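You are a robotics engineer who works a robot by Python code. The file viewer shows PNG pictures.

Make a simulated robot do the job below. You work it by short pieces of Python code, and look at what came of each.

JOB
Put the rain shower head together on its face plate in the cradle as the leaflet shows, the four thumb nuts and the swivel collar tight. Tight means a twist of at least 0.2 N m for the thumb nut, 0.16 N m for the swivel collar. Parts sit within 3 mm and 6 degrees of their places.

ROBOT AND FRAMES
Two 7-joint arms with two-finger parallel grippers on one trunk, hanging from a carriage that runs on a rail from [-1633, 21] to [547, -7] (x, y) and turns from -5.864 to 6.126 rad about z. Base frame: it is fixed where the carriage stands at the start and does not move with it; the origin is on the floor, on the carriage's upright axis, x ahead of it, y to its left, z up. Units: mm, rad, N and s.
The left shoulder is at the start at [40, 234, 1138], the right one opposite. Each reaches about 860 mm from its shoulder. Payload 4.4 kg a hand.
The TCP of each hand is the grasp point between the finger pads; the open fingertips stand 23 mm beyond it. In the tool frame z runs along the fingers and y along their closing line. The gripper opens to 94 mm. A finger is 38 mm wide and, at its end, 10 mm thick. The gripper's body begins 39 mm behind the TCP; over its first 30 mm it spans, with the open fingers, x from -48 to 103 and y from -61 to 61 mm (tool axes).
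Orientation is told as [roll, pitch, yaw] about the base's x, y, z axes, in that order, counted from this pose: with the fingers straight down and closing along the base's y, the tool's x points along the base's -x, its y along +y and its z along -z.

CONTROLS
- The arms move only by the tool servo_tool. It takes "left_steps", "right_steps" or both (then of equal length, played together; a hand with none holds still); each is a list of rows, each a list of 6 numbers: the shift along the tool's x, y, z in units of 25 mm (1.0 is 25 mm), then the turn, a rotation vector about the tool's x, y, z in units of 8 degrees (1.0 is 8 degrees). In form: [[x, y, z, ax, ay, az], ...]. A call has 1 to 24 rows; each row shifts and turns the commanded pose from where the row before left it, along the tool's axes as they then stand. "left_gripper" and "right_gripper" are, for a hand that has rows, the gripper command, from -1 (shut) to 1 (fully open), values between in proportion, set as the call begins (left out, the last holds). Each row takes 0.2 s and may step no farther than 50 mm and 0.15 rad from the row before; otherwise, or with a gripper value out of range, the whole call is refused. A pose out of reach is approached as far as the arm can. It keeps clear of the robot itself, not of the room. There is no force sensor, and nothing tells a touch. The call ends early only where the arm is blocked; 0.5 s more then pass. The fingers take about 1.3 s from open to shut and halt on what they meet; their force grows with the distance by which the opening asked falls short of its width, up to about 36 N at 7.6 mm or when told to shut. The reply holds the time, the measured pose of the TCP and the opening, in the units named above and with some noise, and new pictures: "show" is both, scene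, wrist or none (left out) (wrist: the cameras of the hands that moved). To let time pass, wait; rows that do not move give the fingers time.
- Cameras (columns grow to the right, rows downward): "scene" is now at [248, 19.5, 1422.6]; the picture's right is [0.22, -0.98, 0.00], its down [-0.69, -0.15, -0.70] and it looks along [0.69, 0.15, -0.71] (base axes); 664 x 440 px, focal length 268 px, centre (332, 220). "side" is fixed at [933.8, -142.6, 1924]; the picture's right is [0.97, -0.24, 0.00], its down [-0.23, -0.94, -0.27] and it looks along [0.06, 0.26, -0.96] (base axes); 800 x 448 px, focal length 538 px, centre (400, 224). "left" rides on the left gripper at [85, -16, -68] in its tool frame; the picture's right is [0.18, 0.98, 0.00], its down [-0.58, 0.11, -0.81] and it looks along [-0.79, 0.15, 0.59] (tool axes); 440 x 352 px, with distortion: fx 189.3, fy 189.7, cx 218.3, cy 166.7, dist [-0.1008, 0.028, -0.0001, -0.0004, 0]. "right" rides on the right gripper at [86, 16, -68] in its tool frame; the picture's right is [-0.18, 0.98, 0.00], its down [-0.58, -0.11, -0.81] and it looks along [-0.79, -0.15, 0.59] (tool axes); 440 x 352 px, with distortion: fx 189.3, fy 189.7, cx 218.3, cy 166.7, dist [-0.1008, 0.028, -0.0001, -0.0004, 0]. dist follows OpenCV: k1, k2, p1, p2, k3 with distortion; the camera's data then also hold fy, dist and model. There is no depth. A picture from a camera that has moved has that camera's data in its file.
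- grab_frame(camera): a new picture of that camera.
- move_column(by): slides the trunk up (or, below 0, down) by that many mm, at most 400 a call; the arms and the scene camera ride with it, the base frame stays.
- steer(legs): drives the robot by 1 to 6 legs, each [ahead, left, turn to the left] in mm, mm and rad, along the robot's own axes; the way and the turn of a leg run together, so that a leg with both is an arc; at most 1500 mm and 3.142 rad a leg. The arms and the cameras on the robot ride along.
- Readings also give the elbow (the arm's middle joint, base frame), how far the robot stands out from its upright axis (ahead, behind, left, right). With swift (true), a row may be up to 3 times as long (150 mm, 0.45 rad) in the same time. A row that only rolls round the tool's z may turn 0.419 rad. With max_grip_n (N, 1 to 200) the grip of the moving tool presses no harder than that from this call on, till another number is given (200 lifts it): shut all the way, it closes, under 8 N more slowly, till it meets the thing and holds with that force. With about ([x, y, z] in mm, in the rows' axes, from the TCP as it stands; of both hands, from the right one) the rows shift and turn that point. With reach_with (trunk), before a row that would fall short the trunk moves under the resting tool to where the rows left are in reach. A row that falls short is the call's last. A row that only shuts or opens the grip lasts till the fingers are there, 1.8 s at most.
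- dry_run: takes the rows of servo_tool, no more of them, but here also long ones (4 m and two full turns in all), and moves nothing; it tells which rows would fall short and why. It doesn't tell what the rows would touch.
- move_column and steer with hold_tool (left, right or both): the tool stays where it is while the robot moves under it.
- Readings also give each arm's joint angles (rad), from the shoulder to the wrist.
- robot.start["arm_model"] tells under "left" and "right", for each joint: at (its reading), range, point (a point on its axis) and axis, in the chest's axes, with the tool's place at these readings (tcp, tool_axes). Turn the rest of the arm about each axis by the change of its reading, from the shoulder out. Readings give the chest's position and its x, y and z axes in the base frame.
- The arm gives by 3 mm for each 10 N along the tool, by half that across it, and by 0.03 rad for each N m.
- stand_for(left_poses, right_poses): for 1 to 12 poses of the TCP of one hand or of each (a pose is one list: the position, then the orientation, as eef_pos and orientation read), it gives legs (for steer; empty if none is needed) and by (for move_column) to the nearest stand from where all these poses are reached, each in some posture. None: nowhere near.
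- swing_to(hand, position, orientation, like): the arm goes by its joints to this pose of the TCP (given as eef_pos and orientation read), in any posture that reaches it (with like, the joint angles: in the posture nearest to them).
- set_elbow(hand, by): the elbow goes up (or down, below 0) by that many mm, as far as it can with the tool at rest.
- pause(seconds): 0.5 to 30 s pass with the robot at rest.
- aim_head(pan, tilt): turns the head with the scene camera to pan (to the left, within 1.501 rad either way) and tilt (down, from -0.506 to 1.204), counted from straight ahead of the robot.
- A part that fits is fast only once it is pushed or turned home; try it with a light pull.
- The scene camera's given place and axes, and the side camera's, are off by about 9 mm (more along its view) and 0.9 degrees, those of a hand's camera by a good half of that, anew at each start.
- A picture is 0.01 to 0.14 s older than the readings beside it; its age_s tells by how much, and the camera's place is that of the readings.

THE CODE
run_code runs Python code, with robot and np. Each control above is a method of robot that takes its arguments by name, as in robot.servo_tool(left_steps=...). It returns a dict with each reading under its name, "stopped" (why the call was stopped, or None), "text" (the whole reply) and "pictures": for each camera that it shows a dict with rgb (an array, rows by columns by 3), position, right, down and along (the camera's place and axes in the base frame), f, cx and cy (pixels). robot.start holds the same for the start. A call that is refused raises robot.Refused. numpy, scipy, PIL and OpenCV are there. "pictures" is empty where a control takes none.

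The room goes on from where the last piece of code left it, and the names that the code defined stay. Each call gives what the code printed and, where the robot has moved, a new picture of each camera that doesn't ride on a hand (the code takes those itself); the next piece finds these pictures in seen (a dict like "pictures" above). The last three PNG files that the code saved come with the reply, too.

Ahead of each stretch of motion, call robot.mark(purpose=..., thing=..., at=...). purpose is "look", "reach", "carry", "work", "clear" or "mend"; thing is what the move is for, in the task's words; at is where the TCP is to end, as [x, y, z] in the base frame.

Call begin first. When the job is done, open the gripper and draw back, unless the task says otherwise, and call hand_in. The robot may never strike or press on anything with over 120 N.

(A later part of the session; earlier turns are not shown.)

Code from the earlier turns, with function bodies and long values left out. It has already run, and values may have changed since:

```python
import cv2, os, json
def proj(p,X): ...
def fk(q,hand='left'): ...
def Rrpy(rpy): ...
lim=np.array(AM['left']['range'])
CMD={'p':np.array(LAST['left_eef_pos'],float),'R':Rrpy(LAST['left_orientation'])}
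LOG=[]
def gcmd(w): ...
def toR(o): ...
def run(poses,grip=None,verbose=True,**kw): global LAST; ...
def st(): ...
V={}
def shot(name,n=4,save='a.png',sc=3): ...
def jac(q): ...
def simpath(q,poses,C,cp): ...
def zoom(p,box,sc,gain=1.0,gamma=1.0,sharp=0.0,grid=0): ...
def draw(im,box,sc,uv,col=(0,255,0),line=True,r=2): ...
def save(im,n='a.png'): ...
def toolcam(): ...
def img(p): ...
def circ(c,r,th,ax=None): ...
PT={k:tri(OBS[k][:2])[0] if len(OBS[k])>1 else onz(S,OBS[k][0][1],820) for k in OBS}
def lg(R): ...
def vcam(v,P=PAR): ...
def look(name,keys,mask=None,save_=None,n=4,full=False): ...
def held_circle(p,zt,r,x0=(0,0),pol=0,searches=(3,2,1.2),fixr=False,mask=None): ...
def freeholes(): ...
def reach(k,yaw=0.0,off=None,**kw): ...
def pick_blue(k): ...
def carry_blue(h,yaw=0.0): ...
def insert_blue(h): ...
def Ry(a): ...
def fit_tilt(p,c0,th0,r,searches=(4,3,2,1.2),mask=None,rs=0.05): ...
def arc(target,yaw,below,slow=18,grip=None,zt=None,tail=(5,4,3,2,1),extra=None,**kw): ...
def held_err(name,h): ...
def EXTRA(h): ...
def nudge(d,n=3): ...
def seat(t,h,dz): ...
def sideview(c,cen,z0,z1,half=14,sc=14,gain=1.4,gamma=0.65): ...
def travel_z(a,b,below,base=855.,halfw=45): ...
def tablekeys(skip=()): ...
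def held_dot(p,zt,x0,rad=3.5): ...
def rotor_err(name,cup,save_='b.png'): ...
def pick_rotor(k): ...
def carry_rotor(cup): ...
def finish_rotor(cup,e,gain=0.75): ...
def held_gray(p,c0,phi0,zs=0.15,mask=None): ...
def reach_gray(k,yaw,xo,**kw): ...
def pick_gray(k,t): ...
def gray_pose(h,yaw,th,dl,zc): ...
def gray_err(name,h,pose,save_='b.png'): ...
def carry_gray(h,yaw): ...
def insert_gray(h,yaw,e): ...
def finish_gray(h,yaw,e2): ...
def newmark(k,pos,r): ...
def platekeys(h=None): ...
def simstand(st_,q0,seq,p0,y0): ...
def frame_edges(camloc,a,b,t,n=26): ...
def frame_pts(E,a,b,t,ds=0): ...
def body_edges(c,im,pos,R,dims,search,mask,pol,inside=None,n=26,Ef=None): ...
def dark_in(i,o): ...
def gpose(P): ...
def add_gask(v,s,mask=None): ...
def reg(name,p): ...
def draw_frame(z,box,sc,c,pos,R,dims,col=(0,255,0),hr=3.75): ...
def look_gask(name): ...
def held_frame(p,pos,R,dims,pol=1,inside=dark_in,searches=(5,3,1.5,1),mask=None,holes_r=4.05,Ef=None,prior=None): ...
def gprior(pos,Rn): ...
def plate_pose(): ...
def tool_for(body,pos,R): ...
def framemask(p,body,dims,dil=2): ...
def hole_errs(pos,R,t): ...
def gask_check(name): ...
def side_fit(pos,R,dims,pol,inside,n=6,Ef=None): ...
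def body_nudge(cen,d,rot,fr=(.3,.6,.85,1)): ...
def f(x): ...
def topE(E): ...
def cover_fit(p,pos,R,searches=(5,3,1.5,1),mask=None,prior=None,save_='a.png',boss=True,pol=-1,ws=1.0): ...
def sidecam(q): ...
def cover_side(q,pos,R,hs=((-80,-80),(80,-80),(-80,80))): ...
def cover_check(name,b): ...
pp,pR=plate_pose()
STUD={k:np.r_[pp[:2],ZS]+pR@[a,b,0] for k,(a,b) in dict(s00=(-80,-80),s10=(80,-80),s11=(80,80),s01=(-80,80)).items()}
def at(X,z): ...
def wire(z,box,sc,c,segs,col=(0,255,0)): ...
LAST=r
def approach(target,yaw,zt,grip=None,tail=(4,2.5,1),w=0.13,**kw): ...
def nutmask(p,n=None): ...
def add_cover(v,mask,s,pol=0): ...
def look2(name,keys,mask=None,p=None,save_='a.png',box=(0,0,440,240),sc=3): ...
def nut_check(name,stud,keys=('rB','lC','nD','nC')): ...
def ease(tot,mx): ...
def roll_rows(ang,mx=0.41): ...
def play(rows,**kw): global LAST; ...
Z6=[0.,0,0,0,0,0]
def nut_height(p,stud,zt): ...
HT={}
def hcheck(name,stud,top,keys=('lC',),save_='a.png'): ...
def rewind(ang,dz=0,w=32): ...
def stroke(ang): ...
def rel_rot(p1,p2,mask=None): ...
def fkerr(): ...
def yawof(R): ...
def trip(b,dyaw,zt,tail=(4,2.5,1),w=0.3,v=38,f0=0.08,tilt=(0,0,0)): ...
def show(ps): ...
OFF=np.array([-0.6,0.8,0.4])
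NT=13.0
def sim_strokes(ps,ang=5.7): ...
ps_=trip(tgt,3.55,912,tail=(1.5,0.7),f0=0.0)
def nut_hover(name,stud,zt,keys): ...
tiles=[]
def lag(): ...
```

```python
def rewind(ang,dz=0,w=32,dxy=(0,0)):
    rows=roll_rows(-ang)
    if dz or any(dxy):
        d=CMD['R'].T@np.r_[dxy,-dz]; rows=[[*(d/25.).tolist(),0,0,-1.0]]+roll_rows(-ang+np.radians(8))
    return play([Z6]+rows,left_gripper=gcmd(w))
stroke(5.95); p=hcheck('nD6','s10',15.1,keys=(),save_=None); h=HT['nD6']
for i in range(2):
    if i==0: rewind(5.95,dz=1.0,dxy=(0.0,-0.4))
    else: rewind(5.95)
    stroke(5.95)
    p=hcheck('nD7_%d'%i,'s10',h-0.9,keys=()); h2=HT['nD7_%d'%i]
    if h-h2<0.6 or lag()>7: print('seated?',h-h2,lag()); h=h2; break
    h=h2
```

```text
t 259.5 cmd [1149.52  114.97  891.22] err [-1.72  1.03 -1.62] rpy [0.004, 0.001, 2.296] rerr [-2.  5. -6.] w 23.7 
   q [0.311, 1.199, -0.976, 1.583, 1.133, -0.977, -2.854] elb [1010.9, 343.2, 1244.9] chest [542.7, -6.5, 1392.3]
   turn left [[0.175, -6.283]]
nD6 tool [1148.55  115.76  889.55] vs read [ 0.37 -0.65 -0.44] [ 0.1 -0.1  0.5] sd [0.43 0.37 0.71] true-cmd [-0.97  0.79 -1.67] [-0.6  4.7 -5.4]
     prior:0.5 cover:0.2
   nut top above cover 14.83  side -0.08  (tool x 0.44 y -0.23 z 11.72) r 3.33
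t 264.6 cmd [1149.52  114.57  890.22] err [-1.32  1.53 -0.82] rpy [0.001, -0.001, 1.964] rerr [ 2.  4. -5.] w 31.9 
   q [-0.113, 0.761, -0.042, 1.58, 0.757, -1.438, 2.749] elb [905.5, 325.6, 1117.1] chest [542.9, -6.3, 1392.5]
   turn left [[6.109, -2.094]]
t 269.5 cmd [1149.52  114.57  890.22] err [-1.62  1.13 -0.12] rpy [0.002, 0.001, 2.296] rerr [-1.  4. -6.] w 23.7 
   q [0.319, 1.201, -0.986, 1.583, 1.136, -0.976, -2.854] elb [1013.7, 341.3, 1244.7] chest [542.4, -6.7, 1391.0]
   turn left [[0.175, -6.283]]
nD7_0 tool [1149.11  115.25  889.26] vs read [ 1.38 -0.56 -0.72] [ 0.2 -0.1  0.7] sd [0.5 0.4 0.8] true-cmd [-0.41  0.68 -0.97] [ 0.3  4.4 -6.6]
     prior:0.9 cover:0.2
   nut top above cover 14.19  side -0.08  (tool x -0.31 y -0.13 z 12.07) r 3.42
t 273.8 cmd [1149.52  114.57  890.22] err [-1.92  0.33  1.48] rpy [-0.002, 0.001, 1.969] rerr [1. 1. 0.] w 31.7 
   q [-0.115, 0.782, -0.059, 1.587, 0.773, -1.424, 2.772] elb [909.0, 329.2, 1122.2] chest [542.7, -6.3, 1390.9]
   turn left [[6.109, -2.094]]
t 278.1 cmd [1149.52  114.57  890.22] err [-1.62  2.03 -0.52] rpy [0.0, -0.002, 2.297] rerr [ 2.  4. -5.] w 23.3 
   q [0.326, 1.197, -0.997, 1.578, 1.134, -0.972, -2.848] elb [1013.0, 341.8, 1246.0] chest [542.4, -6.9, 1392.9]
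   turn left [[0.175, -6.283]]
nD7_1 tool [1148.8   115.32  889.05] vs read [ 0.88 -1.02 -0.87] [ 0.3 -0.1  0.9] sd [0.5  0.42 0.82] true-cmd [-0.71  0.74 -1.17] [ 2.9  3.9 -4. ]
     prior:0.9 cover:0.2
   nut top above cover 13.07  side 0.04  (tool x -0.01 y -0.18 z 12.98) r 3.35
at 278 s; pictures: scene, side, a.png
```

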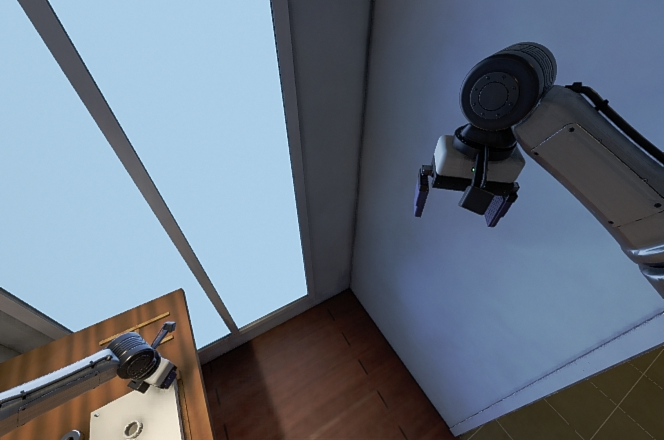

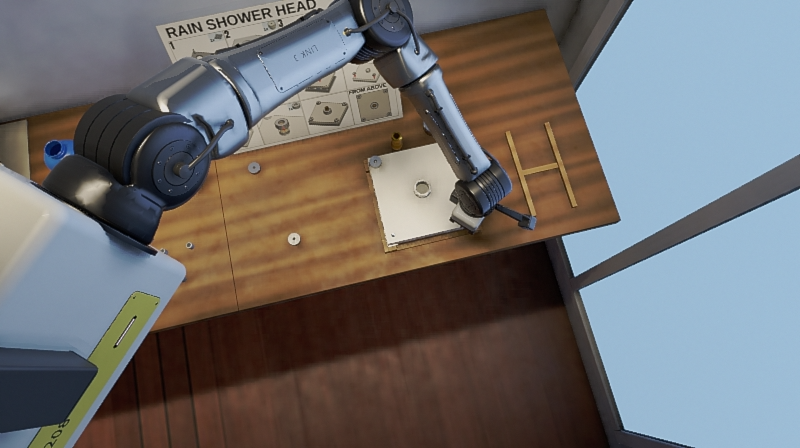

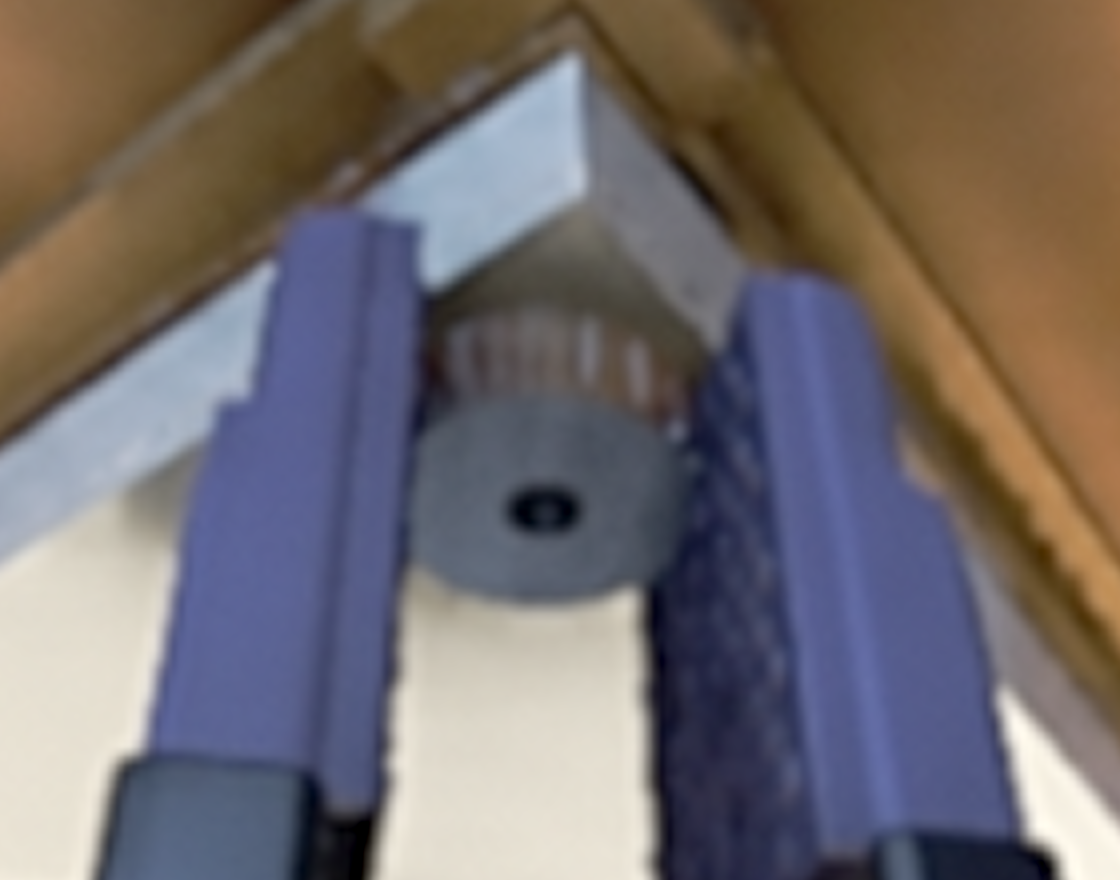

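```python
rewind(4.2); stroke(4.2)
p=hcheck('nD8','s10',12.8,keys=()); print('lag',lag())
```

```text
t 282.1 cmd [1149.52  114.57  890.22] err [ 0.58  0.73 -0.52] rpy [-0.001, 0.002, 0.214] rerr [-0.  5. -5.] w 32.4 
   q [-0.009, 1.028, -0.436, 1.578, 0.981, -1.197, 1.206] elb [965.5, 350.9, 1187.8] chest [543.4, -6.9, 1391.8]
   turn left [[4.363, -3.84]]
t 285.6 cmd [1149.52  114.57  890.22] err [-0.72  0.13  0.58] rpy [-0.001, -0.003, 2.299] rerr [ 4.  4. -3.] w 23.4 
   q [0.333, 1.201, -1.002, 1.581, 1.134, -0.974, -2.843] elb [1012.8, 340.4, 1247.0] chest [543.4, -6.9, 1391.8]
   turn left [[0.175, -6.283]]
nD8 tool [1149.82  114.37  890.12] vs read [ 1.24  0.02 -0.37] [ 0.1 -0.   0.2] sd [0.46 0.38 0.72] true-cmd [ 0.31 -0.2  -0.11] [ 4.   3.7 -2.6]
     prior:0.7 cover:0.2
   nut top above cover 13.12  side 0.02  (tool x -1.39 y -0.05 z 14.00) r 3.39
lag -2.886939112729699
at 286 s; pictures: scene, side, a.png
```

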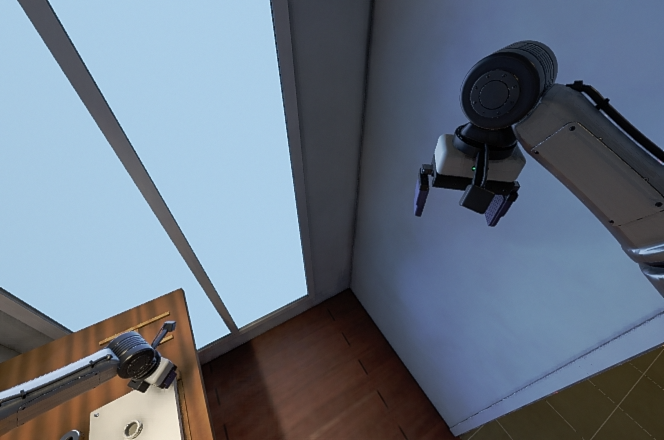

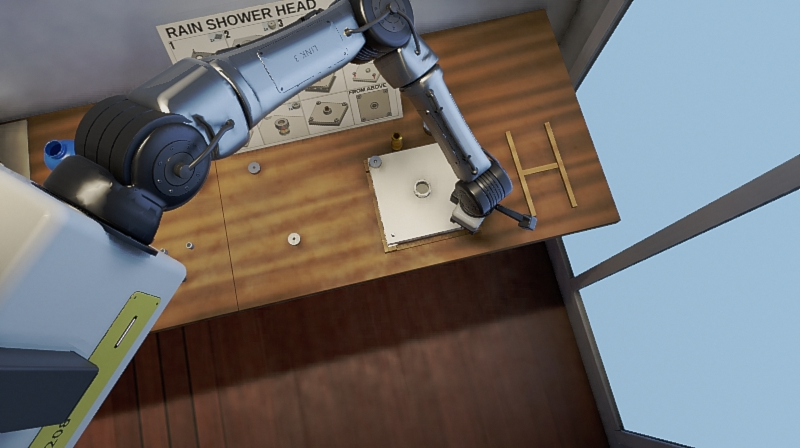

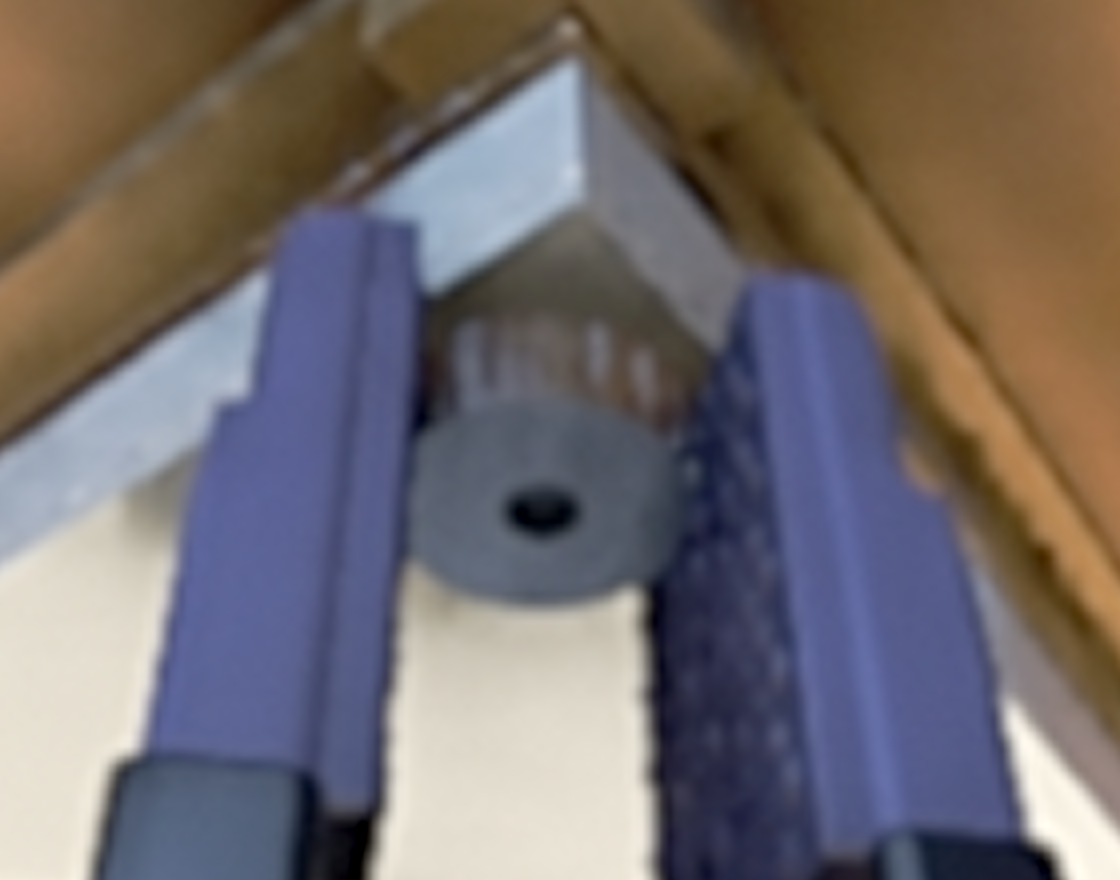

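```python
def snug(ang=0.07,n=4): return play([[0,0,0,0,0,float(np.degrees(ang/n)/8)]]*n)
q0=np.array(LAST['left_joint angles']); snug(0.07)
p=hcheck('nD9','s10',13.0,keys=()); print('lag',lag(),'fk',fkerr(),np.array(LAST['left_joint angles'])-q0)
```

```text
t 286.7 cmd [1149.52  114.57  890.22] err [-0.62  0.23  0.48] rpy [0.004, 0.001, 2.232] rerr [-2.  6.  0.] w 23.3 
   q [0.337, 1.203, -1.007, 1.58, 1.143, -0.969, -2.916] elb [1014.9, 339.9, 1246.8] chest [543.3, -7.0, 1391.8]
   turn left [[0.0, -6.283]]
nD9 tool [1149.59  114.71  889.79] vs read [ 0.71  0.49 -0.09] [ 0. -0.  0.] sd [0.41 0.38 0.69] true-cmd [ 0.08  0.13 -0.44] [-1.4  5.4 -0.2]
     prior:0.4 cover:0.1
   nut top above cover 13.13  side -0.03  (tool x -1.04 y -0.05 z 13.66) r 3.38
lag 0.10269078466331658 fk [-2.23  4.37  0.51] [ 0.    0.   -0.   -0.    0.01  0.01 -0.07]
at 287 s; pictures: scene, side, a.png
```

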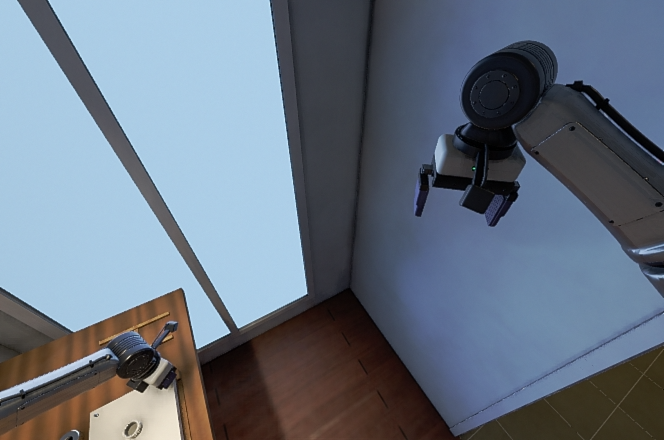

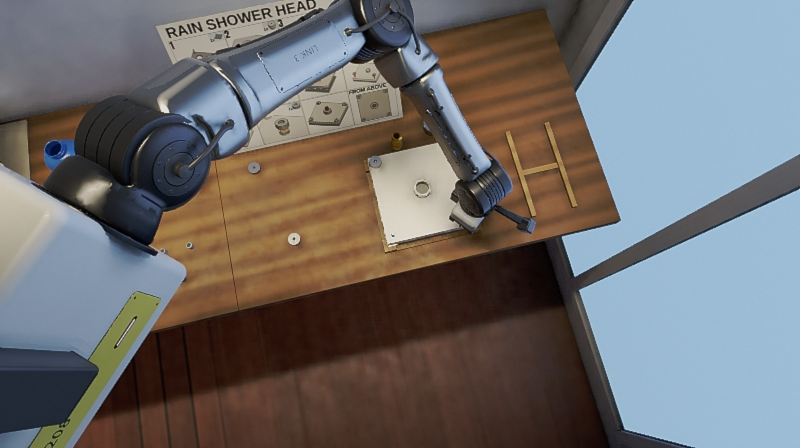

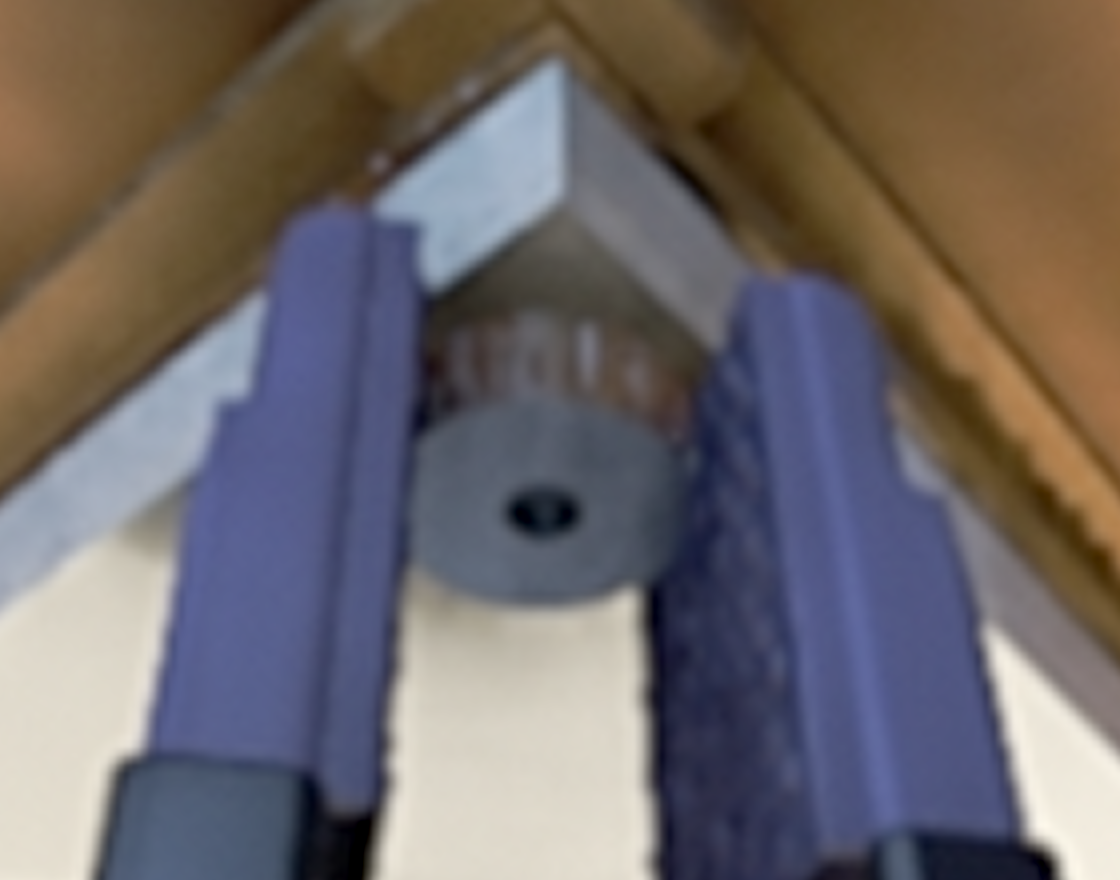

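```python
def ribs(v,stud,top,sc=6):
    p=V[v]; c=p['cam']; ang=np.radians(np.arange(-130,45,1/sc))+0; zs=np.arange(863+top+0.0,863+top-10,-0.08)
    a0=np.arctan2(*(c['position'][:2]-STUD[stud][:2])[::-1]); ang=np.round(a0,0)*0+np.radians(np.arange(-110,50,1/sc)) if stud=='s10' else a0+np.radians(np.arange(-80,80,1/sc))
    aa,zz=np.meshgrid(ang,zs); X=np.stack([STUD[stud][0]+12.3*np.cos(aa),STUD[stud][1]+12.3*np.sin(aa),zz],-1)
    uv=proj(c,X.reshape(-1,3)).reshape(*aa.shape,2).astype(np.float32); im=img(p); im=im+1.2*(im-cv2.GaussianBlur(im,(0,0),1.1))
    o=cv2.remap(im,uv[...,0],uv[...,1],cv2.INTER_CUBIC); o=np.clip(1.7*o,0,255).astype(np.uint8).copy(); cv2.putText(o,v,(5,15),0,0.5,(255,255,0),1)
    for x in range(0,o.shape[1],10*sc): cv2.line(o,(x,0),(x,6),(0,255,0),1)
    return o
save(np.vstack([ribs(v,'s10',h) for v,h in(('nD6',14.9),('nD7_0',14.1),('nD7_1',13.1),('nD8',13.1),('nD9',13.1))]),'a.png')
print([(l[0],l[5]) for l in LOG[-32:] if l[5]<26])
```

```text
[(192.2, 23.8), (194.8, 23.8), (196.2, 23.8), (196.7, 23.8), (198.7, 23.8), (200.8, 23.8), (210.0, 24.0), (218.6, 23.6), (226.8, 23.8), (235.0, 23.4), (241.2, 23.3), (245.3, 23.3), (246.5, 23.3), (250.1, 23.2), (259.5, 23.7), (269.5, 23.7), (278.1, 23.3), (285.6, 23.4), (286.7, 23.3)]
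at 287 s; pictures: a.png
```

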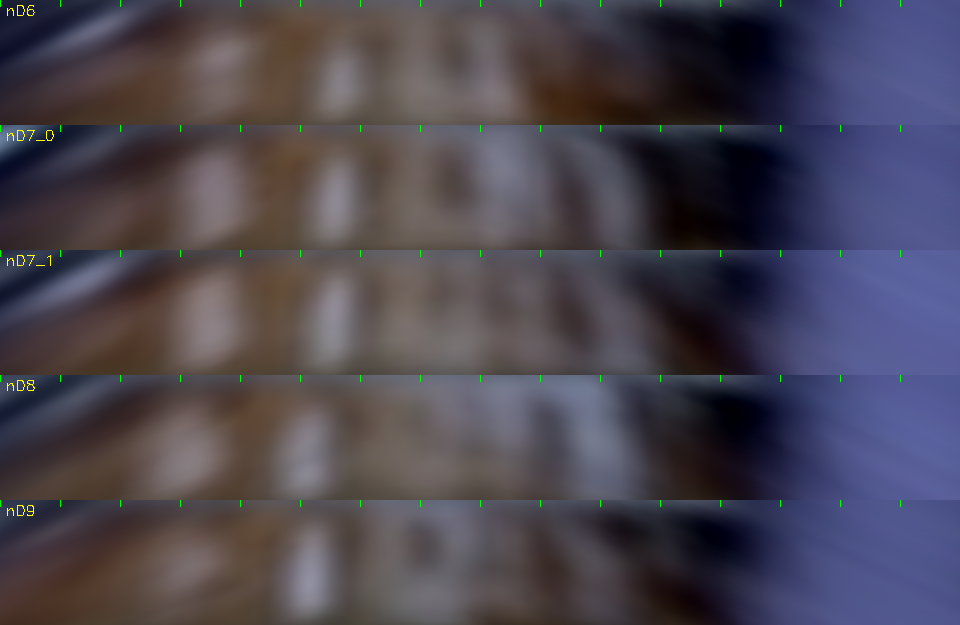

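```python
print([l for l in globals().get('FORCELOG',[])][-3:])
play([[0,0,0,0,0,float(np.degrees(0.06/3)/8)]]*3,left_gripper=-1,max_grip_n=200)
p=hcheck('nD10','s10',13.0,keys=()); print('lag',lag(),'fk',fkerr())
```

```text
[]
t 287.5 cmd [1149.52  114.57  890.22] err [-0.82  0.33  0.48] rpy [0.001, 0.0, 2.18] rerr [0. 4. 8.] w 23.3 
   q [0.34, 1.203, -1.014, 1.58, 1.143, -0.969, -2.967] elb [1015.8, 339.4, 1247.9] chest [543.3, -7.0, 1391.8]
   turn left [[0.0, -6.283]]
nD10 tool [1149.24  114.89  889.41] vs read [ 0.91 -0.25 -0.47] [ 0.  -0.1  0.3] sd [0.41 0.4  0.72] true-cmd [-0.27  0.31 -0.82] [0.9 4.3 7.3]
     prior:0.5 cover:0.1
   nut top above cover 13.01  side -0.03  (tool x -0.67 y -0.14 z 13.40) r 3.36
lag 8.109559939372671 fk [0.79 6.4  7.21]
at 287 s; pictures: scene, side, a.png
```

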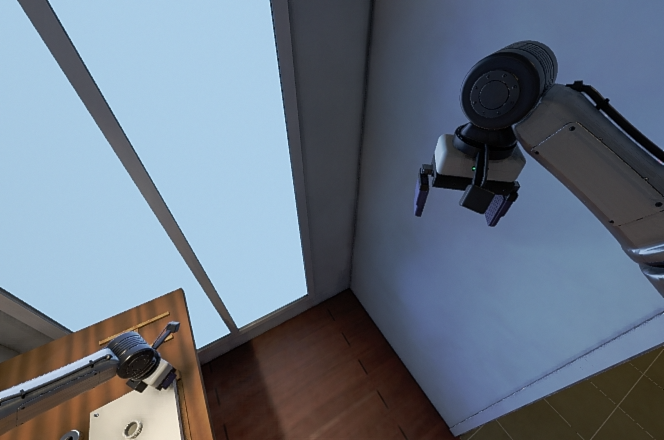

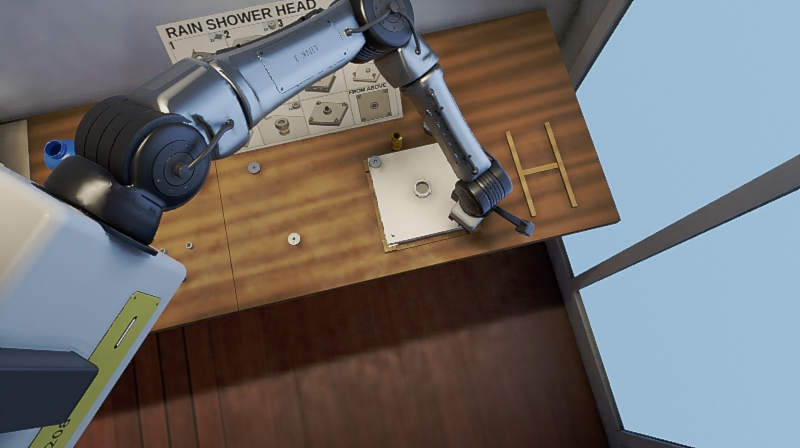

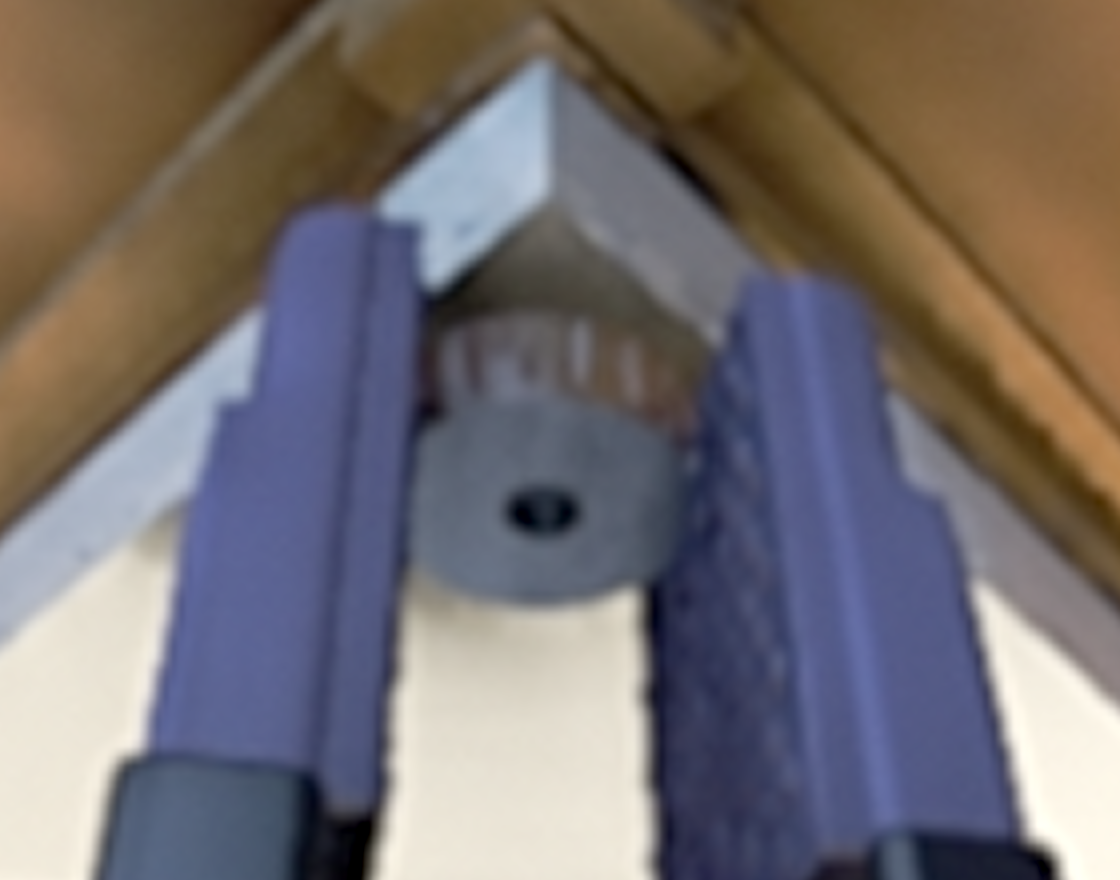

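```python
def yawerr(p): return 1000*lg(p['tR']@p['cmd'][1].T)[2]
def release_check(name,prev,stud,keys=(),w=38):
    l0=lag(); f0=fkerr()[2]; play([Z6],left_gripper=gcmd(w)); p=hcheck(name,stud,13.0,keys=keys)
    print('SPRING-BACK mrad: picture %.1f, pose reading %.1f, joints %.1f'%(yawerr(V[prev])-yawerr(p),l0-lag(),f0-fkerr()[2]))
robot.mark(purpose='clear',thing='thumb nut',at=[float(STUD['s10'][0]),float(STUD['s10'][1]),914.0])
release_check('nD11','nD10','s10')
dy=0.3-yawof(CMD['R'])+2*np.pi; print(dy)
ps_=trip(np.r_[PT['nC'][:2],854]-OFF,dy,914); show(ps_)
```

```text
t 288.2 cmd [1149.52  114.57  890.22] err [-0.72  1.63 -1.22] rpy [0.001, 0.002, 2.171] rerr [-1.  3. -1.] w 38.2 
   q [0.34, 1.204, -1.014, 1.578, 1.143, -0.967, -2.978] elb [1016.5, 340.2, 1247.7] chest [543.4, -6.9, 1391.8]
   turn left [[0.0, -6.283]]
nD11 tool [1149.95  116.12  889.5 ] vs read [ 0.75  0.13 -0.22] [-0.1  0.  -0.3] sd [0.42 0.4  0.69] true-cmd [ 0.43  1.55 -0.72] [ 0.5  4.1 -0.7]
     prior:0.4 cover:0.2
   nut top above cover 13.15  side -0.23  (tool x -0.10 y 0.94 z 13.35) r 3.38
SPRING-BACK mrad: picture 7.9, pose reading 9.0, joints 9.1
4.411298543952334
21 [(1150, 115, 898, 2.29), (1145, 115, 911, 2.53), (1123, 119, 914, 2.83), (1096, 122, 914, 3.13), (1070, 126, 914, -2.86), (1043, 130, 914, -2.56), (1017, 134, 914, -2.26), (990, 138, 914, -1.97), (964, 142, 914, -1.67), (937, 146, 914, -1.37), (911, 150, 914, -1.07), (884, 153, 914, -0.77), (858, 157, 914, -0.47), (831, 161, 914, -0.18), (805, 165, 914, 0.12), (789, 167, 898, 0.3), (789, 167, 874, 0.3), (789, 167, 861, 0.3), (789, 167, 857, 0.3), (789, 167, 855, 0.3), (789, 167, 854, 0.3)]
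q end [-0.74  0.88 -0.55  2.18  0.15 -1.11  1.97] elbow max y 454.0 margin [0.35 1.23 1.57 0.15 1.72 0.82 0.15]
every row is in reach
at 288 s; pictures: scene, side, a.png
```

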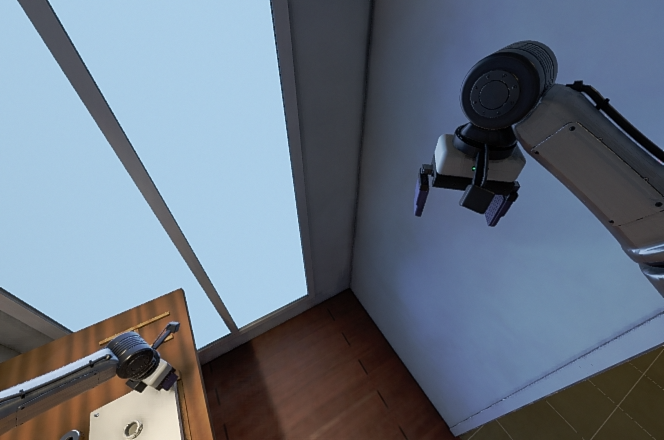

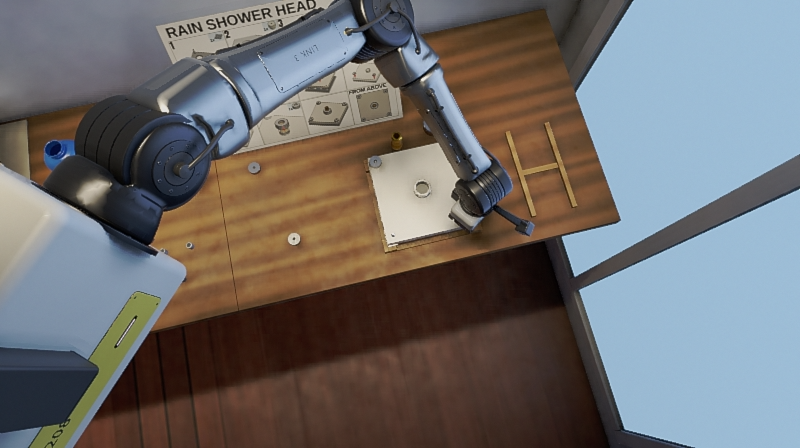

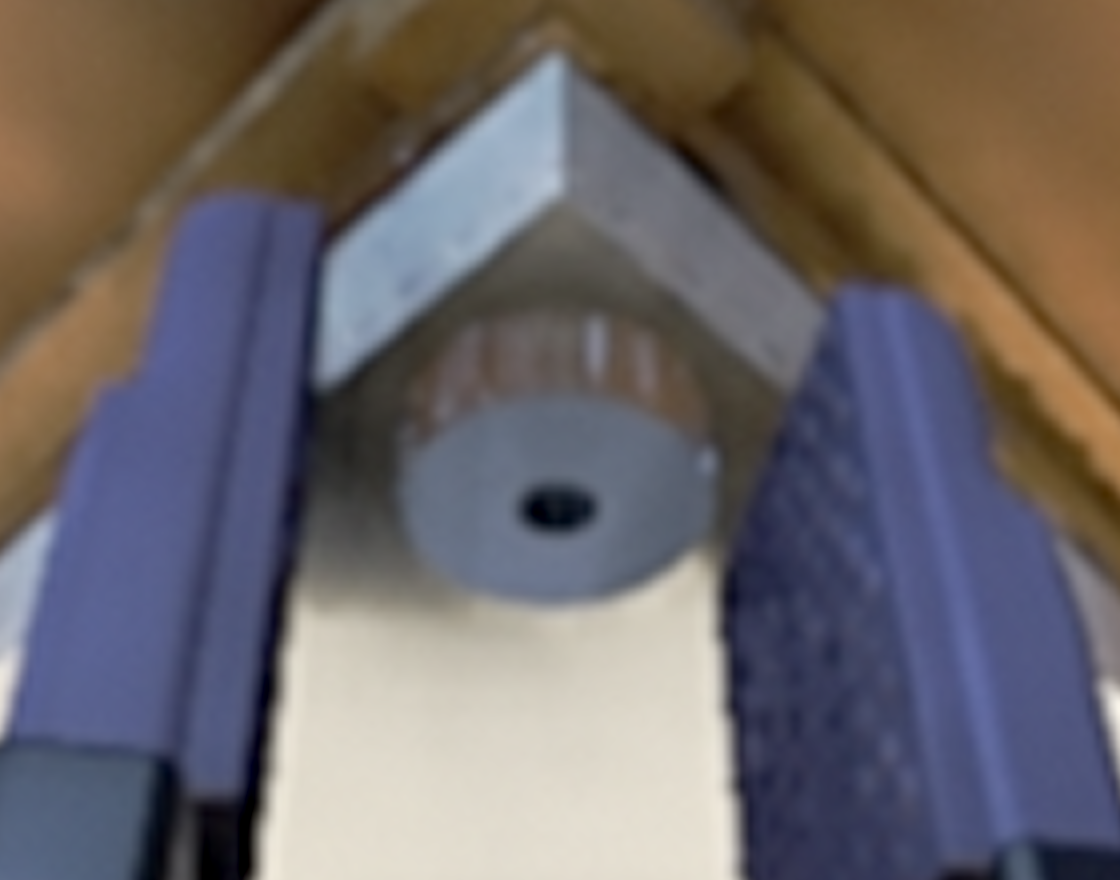

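```python
def simseq(seq,q=None):
    C=np.array(LAST['chest axes']).T; cp=np.array(LAST['chest position']); q=np.array(LAST['left_joint angles']) if q is None else q
    p0=CMD['p'].copy(); y0=yawof(CMD['R'])
    for nm,p1,dy in seq:
        p1=p0 if p1 is None else np.array(p1,float); ps=[(p0+(p1-p0)*t,toR(y0+dy*t)) for t in np.linspace(0,1,20)[1:]]
        qq,el=simpath(q,ps,C,cp); q=qq[-1]; p0=p1; y0+=dy
        print('%-8s yaw %.2f'%(nm,(y0+np.pi)%(2*np.pi)-np.pi),'q',q,'elb',el[-1].round(),'maxy',el[:,1].max().round(),'min margin %.2f'%np.minimum(qq-lim[:,0],lim[:,1]-qq)[:,:6].min())
for d1 in(4.4,3.2):
    print(d1)
    simseq([('nC',at(PT['nC'],846),d1),('s00',at(STUD['s00'],890),5.7-d1),('stroke',None,-5.8),('nA',at(PT['nA'],846),1.3),('s11',at(STUD['s11'],890),5.3),('stroke',None,-5.8),('ball',at(PT['rB'],885),2.5),('boss',at(pp,930),0),('collar',at(PT['lC'],850),1.5),('boss',at(pp,900),1.5),('stroke',None,-5.8)])
```

```text
4.4
nC       yaw 0.29 q [-0.9   0.57 -0.22  2.15  0.18 -1.15  1.55] elb [ 696.  438. 1168.] maxy 442.0 min margin 0.26
s00      yaw 1.59 q [-0.44  0.31  0.25  2.02  0.39 -1.64  2.26] elb [ 726.  311. 1058.] maxy 434.0 min margin 0.27
stroke   yaw 2.07 q [ 0.1   1.26 -1.06  2.02  0.74 -0.97 -2.55] elb [ 991.  373. 1255.] maxy 403.0 min margin 0.41
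nA       yaw -2.91 q [-0.87  1.2  -0.93  1.99 -0.41 -0.7  -0.5 ] elb [ 884.  461. 1275.] maxy 461.0 min margin 0.28
s11      yaw 2.39 q [-0.5   0.97  0.16  1.5   1.03 -1.17  2.97] elb [ 891.  415. 1194.] maxy 461.0 min margin 0.01
stroke   yaw 2.87 q [-0.33  1.36 -0.49  1.5   1.36 -0.75 -2.62] elb [ 976.  407. 1296.] maxy 421.0 min margin 0.63
ball     yaw -0.91 q [-0.8   1.56 -0.46  1.73  1.08 -0.35  0.34] elb [ 991.  408. 1358.] maxy 414.0 min margin 0.35
boss     yaw -0.91 q [-0.53  1.41 -0.32  1.92  1.04 -0.85  0.37] elb [ 976.  414. 1318.] maxy 414.0 min margin 0.35
collar   yaw 0.59 q [-0.56  1.19 -0.18  1.31  1.37 -0.76  1.09] elb [ 929.  426. 1252.] maxy 428.0 min margin 0.51
boss     yaw 2.09 q [-0.57  1.01  0.02  1.84  0.9  -1.17  3.07] elb [ 888.  426. 1207.] maxy 433.0 min margin 0.51
stroke   yaw 2.57 q [-0.07  1.41 -0.86  1.84  1.02 -0.76 -2.39] elb [ 992.  396. 1309.] maxy 427.0 min margin 0.58
3.2
nC       yaw -0.91 q [-0.76  0.84 -0.51  2.15  0.15 -1.1   0.71] elb [ 799.  444. 1184.] maxy 444.0 min margin 0.36
s00      yaw 1.59 q [-0.41  0.23  0.31  2.02  0.33 -1.67  2.17] elb [ 711.  289. 1048.] maxy 444.0 min margin 0.33
stroke   yaw 2.07 q [ 0.07  1.26 -1.02  2.02  0.74 -0.98 -2.56] elb [ 988.  375. 1253.] maxy 403.0 min margin 0.38
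nA       yaw -2.91 q [-0.92  1.19 -0.87  1.99 -0.39 -0.69 -0.54] elb [ 877.  465. 1277.] maxy 465.0 min margin 0.24
s11      yaw 2.39 q [-0.46  0.87  0.26  1.5   0.94 -1.27  2.9 ] elb [ 873.  404. 1167.] maxy 470.0 min margin -0.02
stroke   yaw 2.87 q [-0.36  1.35 -0.45  1.5   1.35 -0.76 -2.63] elb [ 974.  408. 1293.] maxy 421.0 min margin 0.63
ball     yaw -0.91 q [-0.9   1.55 -0.36  1.73  1.08 -0.35  0.33] elb [ 989.  409. 1357.] maxy 416.0 min margin 0.25
boss     yaw -0.91 q [-0.57  1.39 -0.25  1.92  1.04 -0.88  0.35] elb [ 970.  417. 1311.] maxy 417.0 min margin 0.25
collar   yaw 0.59 q [-0.58  1.13 -0.09  1.31  1.31 -0.82  1.07] elb [ 917.  428. 1240.] maxy 433.0 min margin 0.47
boss     yaw 2.09 q [-0.56  0.9   0.1   1.84  0.85 -1.26  2.99] elb [ 863.  420. 1181.] maxy 435.0 min margin 0.51
stroke   yaw 2.57 q [-0.11  1.41 -0.82  1.84  1.02 -0.77 -2.39] elb [ 990.  398. 1307.] maxy 427.0 min margin 0.58
at 288 s; pictures: none, as the robot has not moved
```

```python
def selfmotion(q,steps,sgn):
    C=np.array(LAST['chest axes']).T; cp=np.array(LAST['chest position']); t0,R0_,_=fk(q); out=[]; prev=None
    for i in range(steps):
        t,Rt,pts,J=jac(q); n=np.linalg.svd(J)[2][-1]; n=n*np.sign(n[2])*sgn if prev is None else n*np.sign(n@prev); prev=n; q=q+0.1*n
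        for it in range(4):
            t,Rt,pts,J=jac(q); q=q+np.linalg.pinv(J)@np.r_[t0-t,lg(R0_@Rt.T)]
        out.append((q.copy(),C@fk(q)[2][3]+cp))
    return out
sm_=selfmotion(np.array(LAST['left_joint angles']),12,-1)
for q,e in sm_: print(q,e.round())
for i in(3,6):
    print('elbow',sm_[i][1].round())
    simseq([('nC',at(PT['nC'],846),4.0),('s00',at(STUD['s00'],890),1.2),('stroke',None,-5.8),('nA',at(PT['nA'],846),1.6),('s11',at(STUD['s11'],890),4.9),('stroke',None,-5.8),('ball',at(PT['rB'],885),2.5),('boss',at(pp,930),0),('collar',at(PT['lC'],850),1.5),('boss',at(pp,900),1.5),('stroke',None,-5.8)],sm_[i][0])
```

```text
[ 0.4   1.22 -1.09  1.58  1.16 -0.94 -2.97] [1018.  338. 1253.]
[ 0.45  1.22 -1.17  1.58  1.17 -0.92 -2.95] [1022.  335. 1258.]
[ 0.51  1.23 -1.24  1.58  1.19 -0.9  -2.94] [1026.  333. 1263.]
[ 0.57  1.24 -1.32  1.58  1.2  -0.88 -2.93] [1030.  330. 1268.]
[ 0.62  1.24 -1.4   1.58  1.21 -0.86 -2.92] [1034.  327. 1273.]
[ 0.68  1.24 -1.48  1.58  1.22 -0.84 -2.91] [1038.  324. 1277.]
[ 0.74  1.24 -1.55  1.58  1.24 -0.82 -2.9 ] [1041.  321. 1282.]
[ 0.8   1.24 -1.63  1.58  1.25 -0.8  -2.89] [1044.  318. 1286.]
[ 0.86  1.24 -1.71  1.58  1.26 -0.78 -2.88] [1048.  315. 1291.]
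[ 0.92  1.24 -1.78  1.58  1.27 -0.76 -2.87] [1051.  311. 1295.]
[ 0.97  1.23 -1.86  1.58  1.28 -0.73 -2.86] [1054.  307. 1299.]
[ 1.03  1.23 -1.94  1.58  1.3  -0.71 -2.85] [1058.  303. 1303.]
elbow [1030.  330. 1268.]
nC       yaw -0.11 q [-0.57  0.99 -0.79  2.15  0.13 -1.07  1.75] elb [ 862.  428. 1192.] maxy 428.0 min margin 0.36
s00      yaw 1.09 q [-0.42  0.98 -0.3   2.02  0.69 -1.24  2.41] elb [ 896.  403. 1182.] maxy 428.0 min margin 0.35
stroke   yaw 1.57 q [ 0.38  1.29 -1.39  2.02  0.74 -0.9  -2.96] elb [1011.  359. 1271.] maxy 401.0 min margin 0.49
nA       yaw -3.11 q [-0.56  1.25 -1.31  1.99 -0.47 -0.76 -0.52] elb [ 915.  440. 1264.] maxy 440.0 min margin 0.38
s11      yaw 1.79 q [-0.3   1.37 -0.54  1.5   1.37 -0.73  2.58] elb [ 980.  405. 1299.] maxy 439.0 min margin 0.50
stroke   yaw 2.27 q [-0.13  1.41 -0.77  1.5   1.41 -0.67 -3.2 ] elb [ 990.  398. 1309.] maxy 404.0 min margin 0.87
ball     yaw -1.51 q [-0.42  1.56 -0.86  1.73  1.07 -0.34 -0.25] elb [ 992.  407. 1359.] maxy 407.0 min margin 0.74
boss     yaw -1.51 q [-0.22  1.48 -0.69  1.92  1.05 -0.78 -0.17] elb [ 993.  402. 1335.] maxy 406.0 min margin 0.60
collar   yaw -0.01 q [-0.33  1.35 -0.66  1.31  1.58 -0.56  0.52] elb [ 971.  409. 1287.] maxy 409.0 min margin 0.62
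boss     yaw 1.49 q [-0.33  1.36 -0.54  1.84  1.01 -0.83  2.75] elb [ 975.  407. 1293.] maxy 408.0 min margin 0.67
stroke   yaw 1.97 q [ 0.11  1.43 -1.07  1.84  1.02 -0.73 -2.96] elb [ 999.  391. 1315.] maxy 406.0 min margin 0.67
elbow [1041.  321. 1282.]
nC       yaw -0.11 q [-0.36  1.07 -1.07  2.15  0.1  -1.05  1.93] elb [ 906.  408. 1197.] maxy 408.0 min margin 0.36
s00      yaw 1.09 q [-0.22  1.17 -0.64  2.02  0.73 -1.08  2.61] elb [ 954.  392. 1226.] maxy 408.0 min margin 0.35
stroke   yaw 1.57 q [ 0.54  1.3  -1.57  2.02  0.73 -0.87 -2.92] elb [1021.  350. 1279.] maxy 389.0 min margin 0.49
nA       yaw -3.11 q [-0.4   1.26 -1.51  1.99 -0.49 -0.78 -0.45] elb [ 928.  429. 1258.] maxy 429.0 min margin 0.38
s11      yaw 1.79 q [-0.11  1.42 -0.79  1.5   1.42 -0.67  2.6 ] elb [ 991.  397. 1310.] maxy 429.0 min margin 0.50
stroke   yaw 2.27 q [ 0.01  1.43 -0.93  1.5   1.43 -0.64 -3.2 ] elb [ 996.  394. 1315.] maxy 397.0 min margin 1.02
ball     yaw -1.51 q [-0.24  1.56 -1.03  1.73  1.07 -0.34 -0.24] elb [ 993.  406. 1359.] maxy 406.0 min margin 0.78
boss     yaw -1.51 q [-0.06  1.5  -0.87  1.92  1.05 -0.76 -0.16] elb [ 998.  398. 1339.] maxy 406.0 min margin 0.60
collar   yaw -0.01 q [-0.18  1.38 -0.87  1.31  1.64 -0.51  0.51] elb [ 981.  402. 1295.] maxy 402.0 min margin 0.62
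boss     yaw 1.49 q [-0.15  1.4  -0.77  1.84  1.02 -0.78  2.8 ] elb [ 988.  399. 1305.] maxy 402.0 min margin 0.67
stroke   yaw 1.97 q [ 0.22  1.44 -1.2   1.84  1.03 -0.71 -2.94] elb [1003.  388. 1319.] maxy 398.0 min margin 0.67
at 288 s; pictures: none, as the robot has not moved
```

```python
robot.mark(purpose='reach',thing='thumb nut',at=[float(PT['nC'][0]),float(PT['nC'][1]),846.3])
r=robot.set_elbow(hand='left',by=40); LAST=r; print(r['stopped']); st()
dy=0.2-yawof(CMD['R'])+2*np.pi
ps_=trip(np.r_[PT['nC'][:2],854]-OFF,dy,914,f0=0.05)
C=np.array(LAST['chest axes']).T; qq,el=simpath(LAST['left_joint angles'],ps_,C,np.array(LAST['chest position'])); print(qq[-1],el[-1].round(),el[:,1].max(),len(ps_))
assert el[:,1].max()<470 and abs(qq[:,6]).max()<2.95
run(ps_,swift=True)
def nut_pick_look(name,k,keys):
    p=look(name,[k]+list(keys)); t=p['tR'].T@(PT[k]-p['tp']); c=held_circle(p,t[2],3.3,x0=t[:2],pol=1,searches=(3,1.5,1)); print('nut in tool',t,c); save(zoom(p,(0,0,440,280),3),'a.png'); return c
c=nut_pick_look('nC0','nC',[])
```

```text
None
t 289.6 cmd [1149.52  114.57  890.22] err [-0.92  0.73 -0.22] rpy [0.001, 0.002, 2.171] rerr [-1.  3. -1.] w 38.2 
   q [0.74, 1.243, -1.553, 1.576, 1.234, -0.815, -2.899] elb [1042.4, 319.1, 1281.1] chest [544.2, -6.7, 1393.5]
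[-0.17  1.12 -1.31  2.17  0.08 -1.05  2.36] [ 936.  391. 1204.] 398.64864287873326 21
t 294.1 cmd [788.97 167.37 853.6 ] err [-1.07  3.03  1.6 ] rpy [0.004, 0.001, 0.194] rerr [ 4.  2. -6.] w 38.2 
   q [-0.129, 1.129, -1.353, 2.185, 0.082, -1.056, 2.381] elb [941.2, 389.5, 1204.3] chest [542.9, -7.3, 1391.6]
nC0 tool [788.24 169.39 854.62] vs read [-0.46 -0.13 -0.16] [ 0.  0. -0.] sd [0.52 0.21 0.57] true-cmd [-0.73  2.02  1.02] [ 3.   1.5 -5.8]
     prior:0.3 nC:0.2
  held [ 0.12 -1.25 22.36] r 3.31 frac 1.00 rms 0.16
nut in tool [ 0.09 -1.29 22.36] [ 0.12 -1.25 22.36]
at 294 s; pictures: scene, side, a.png
```

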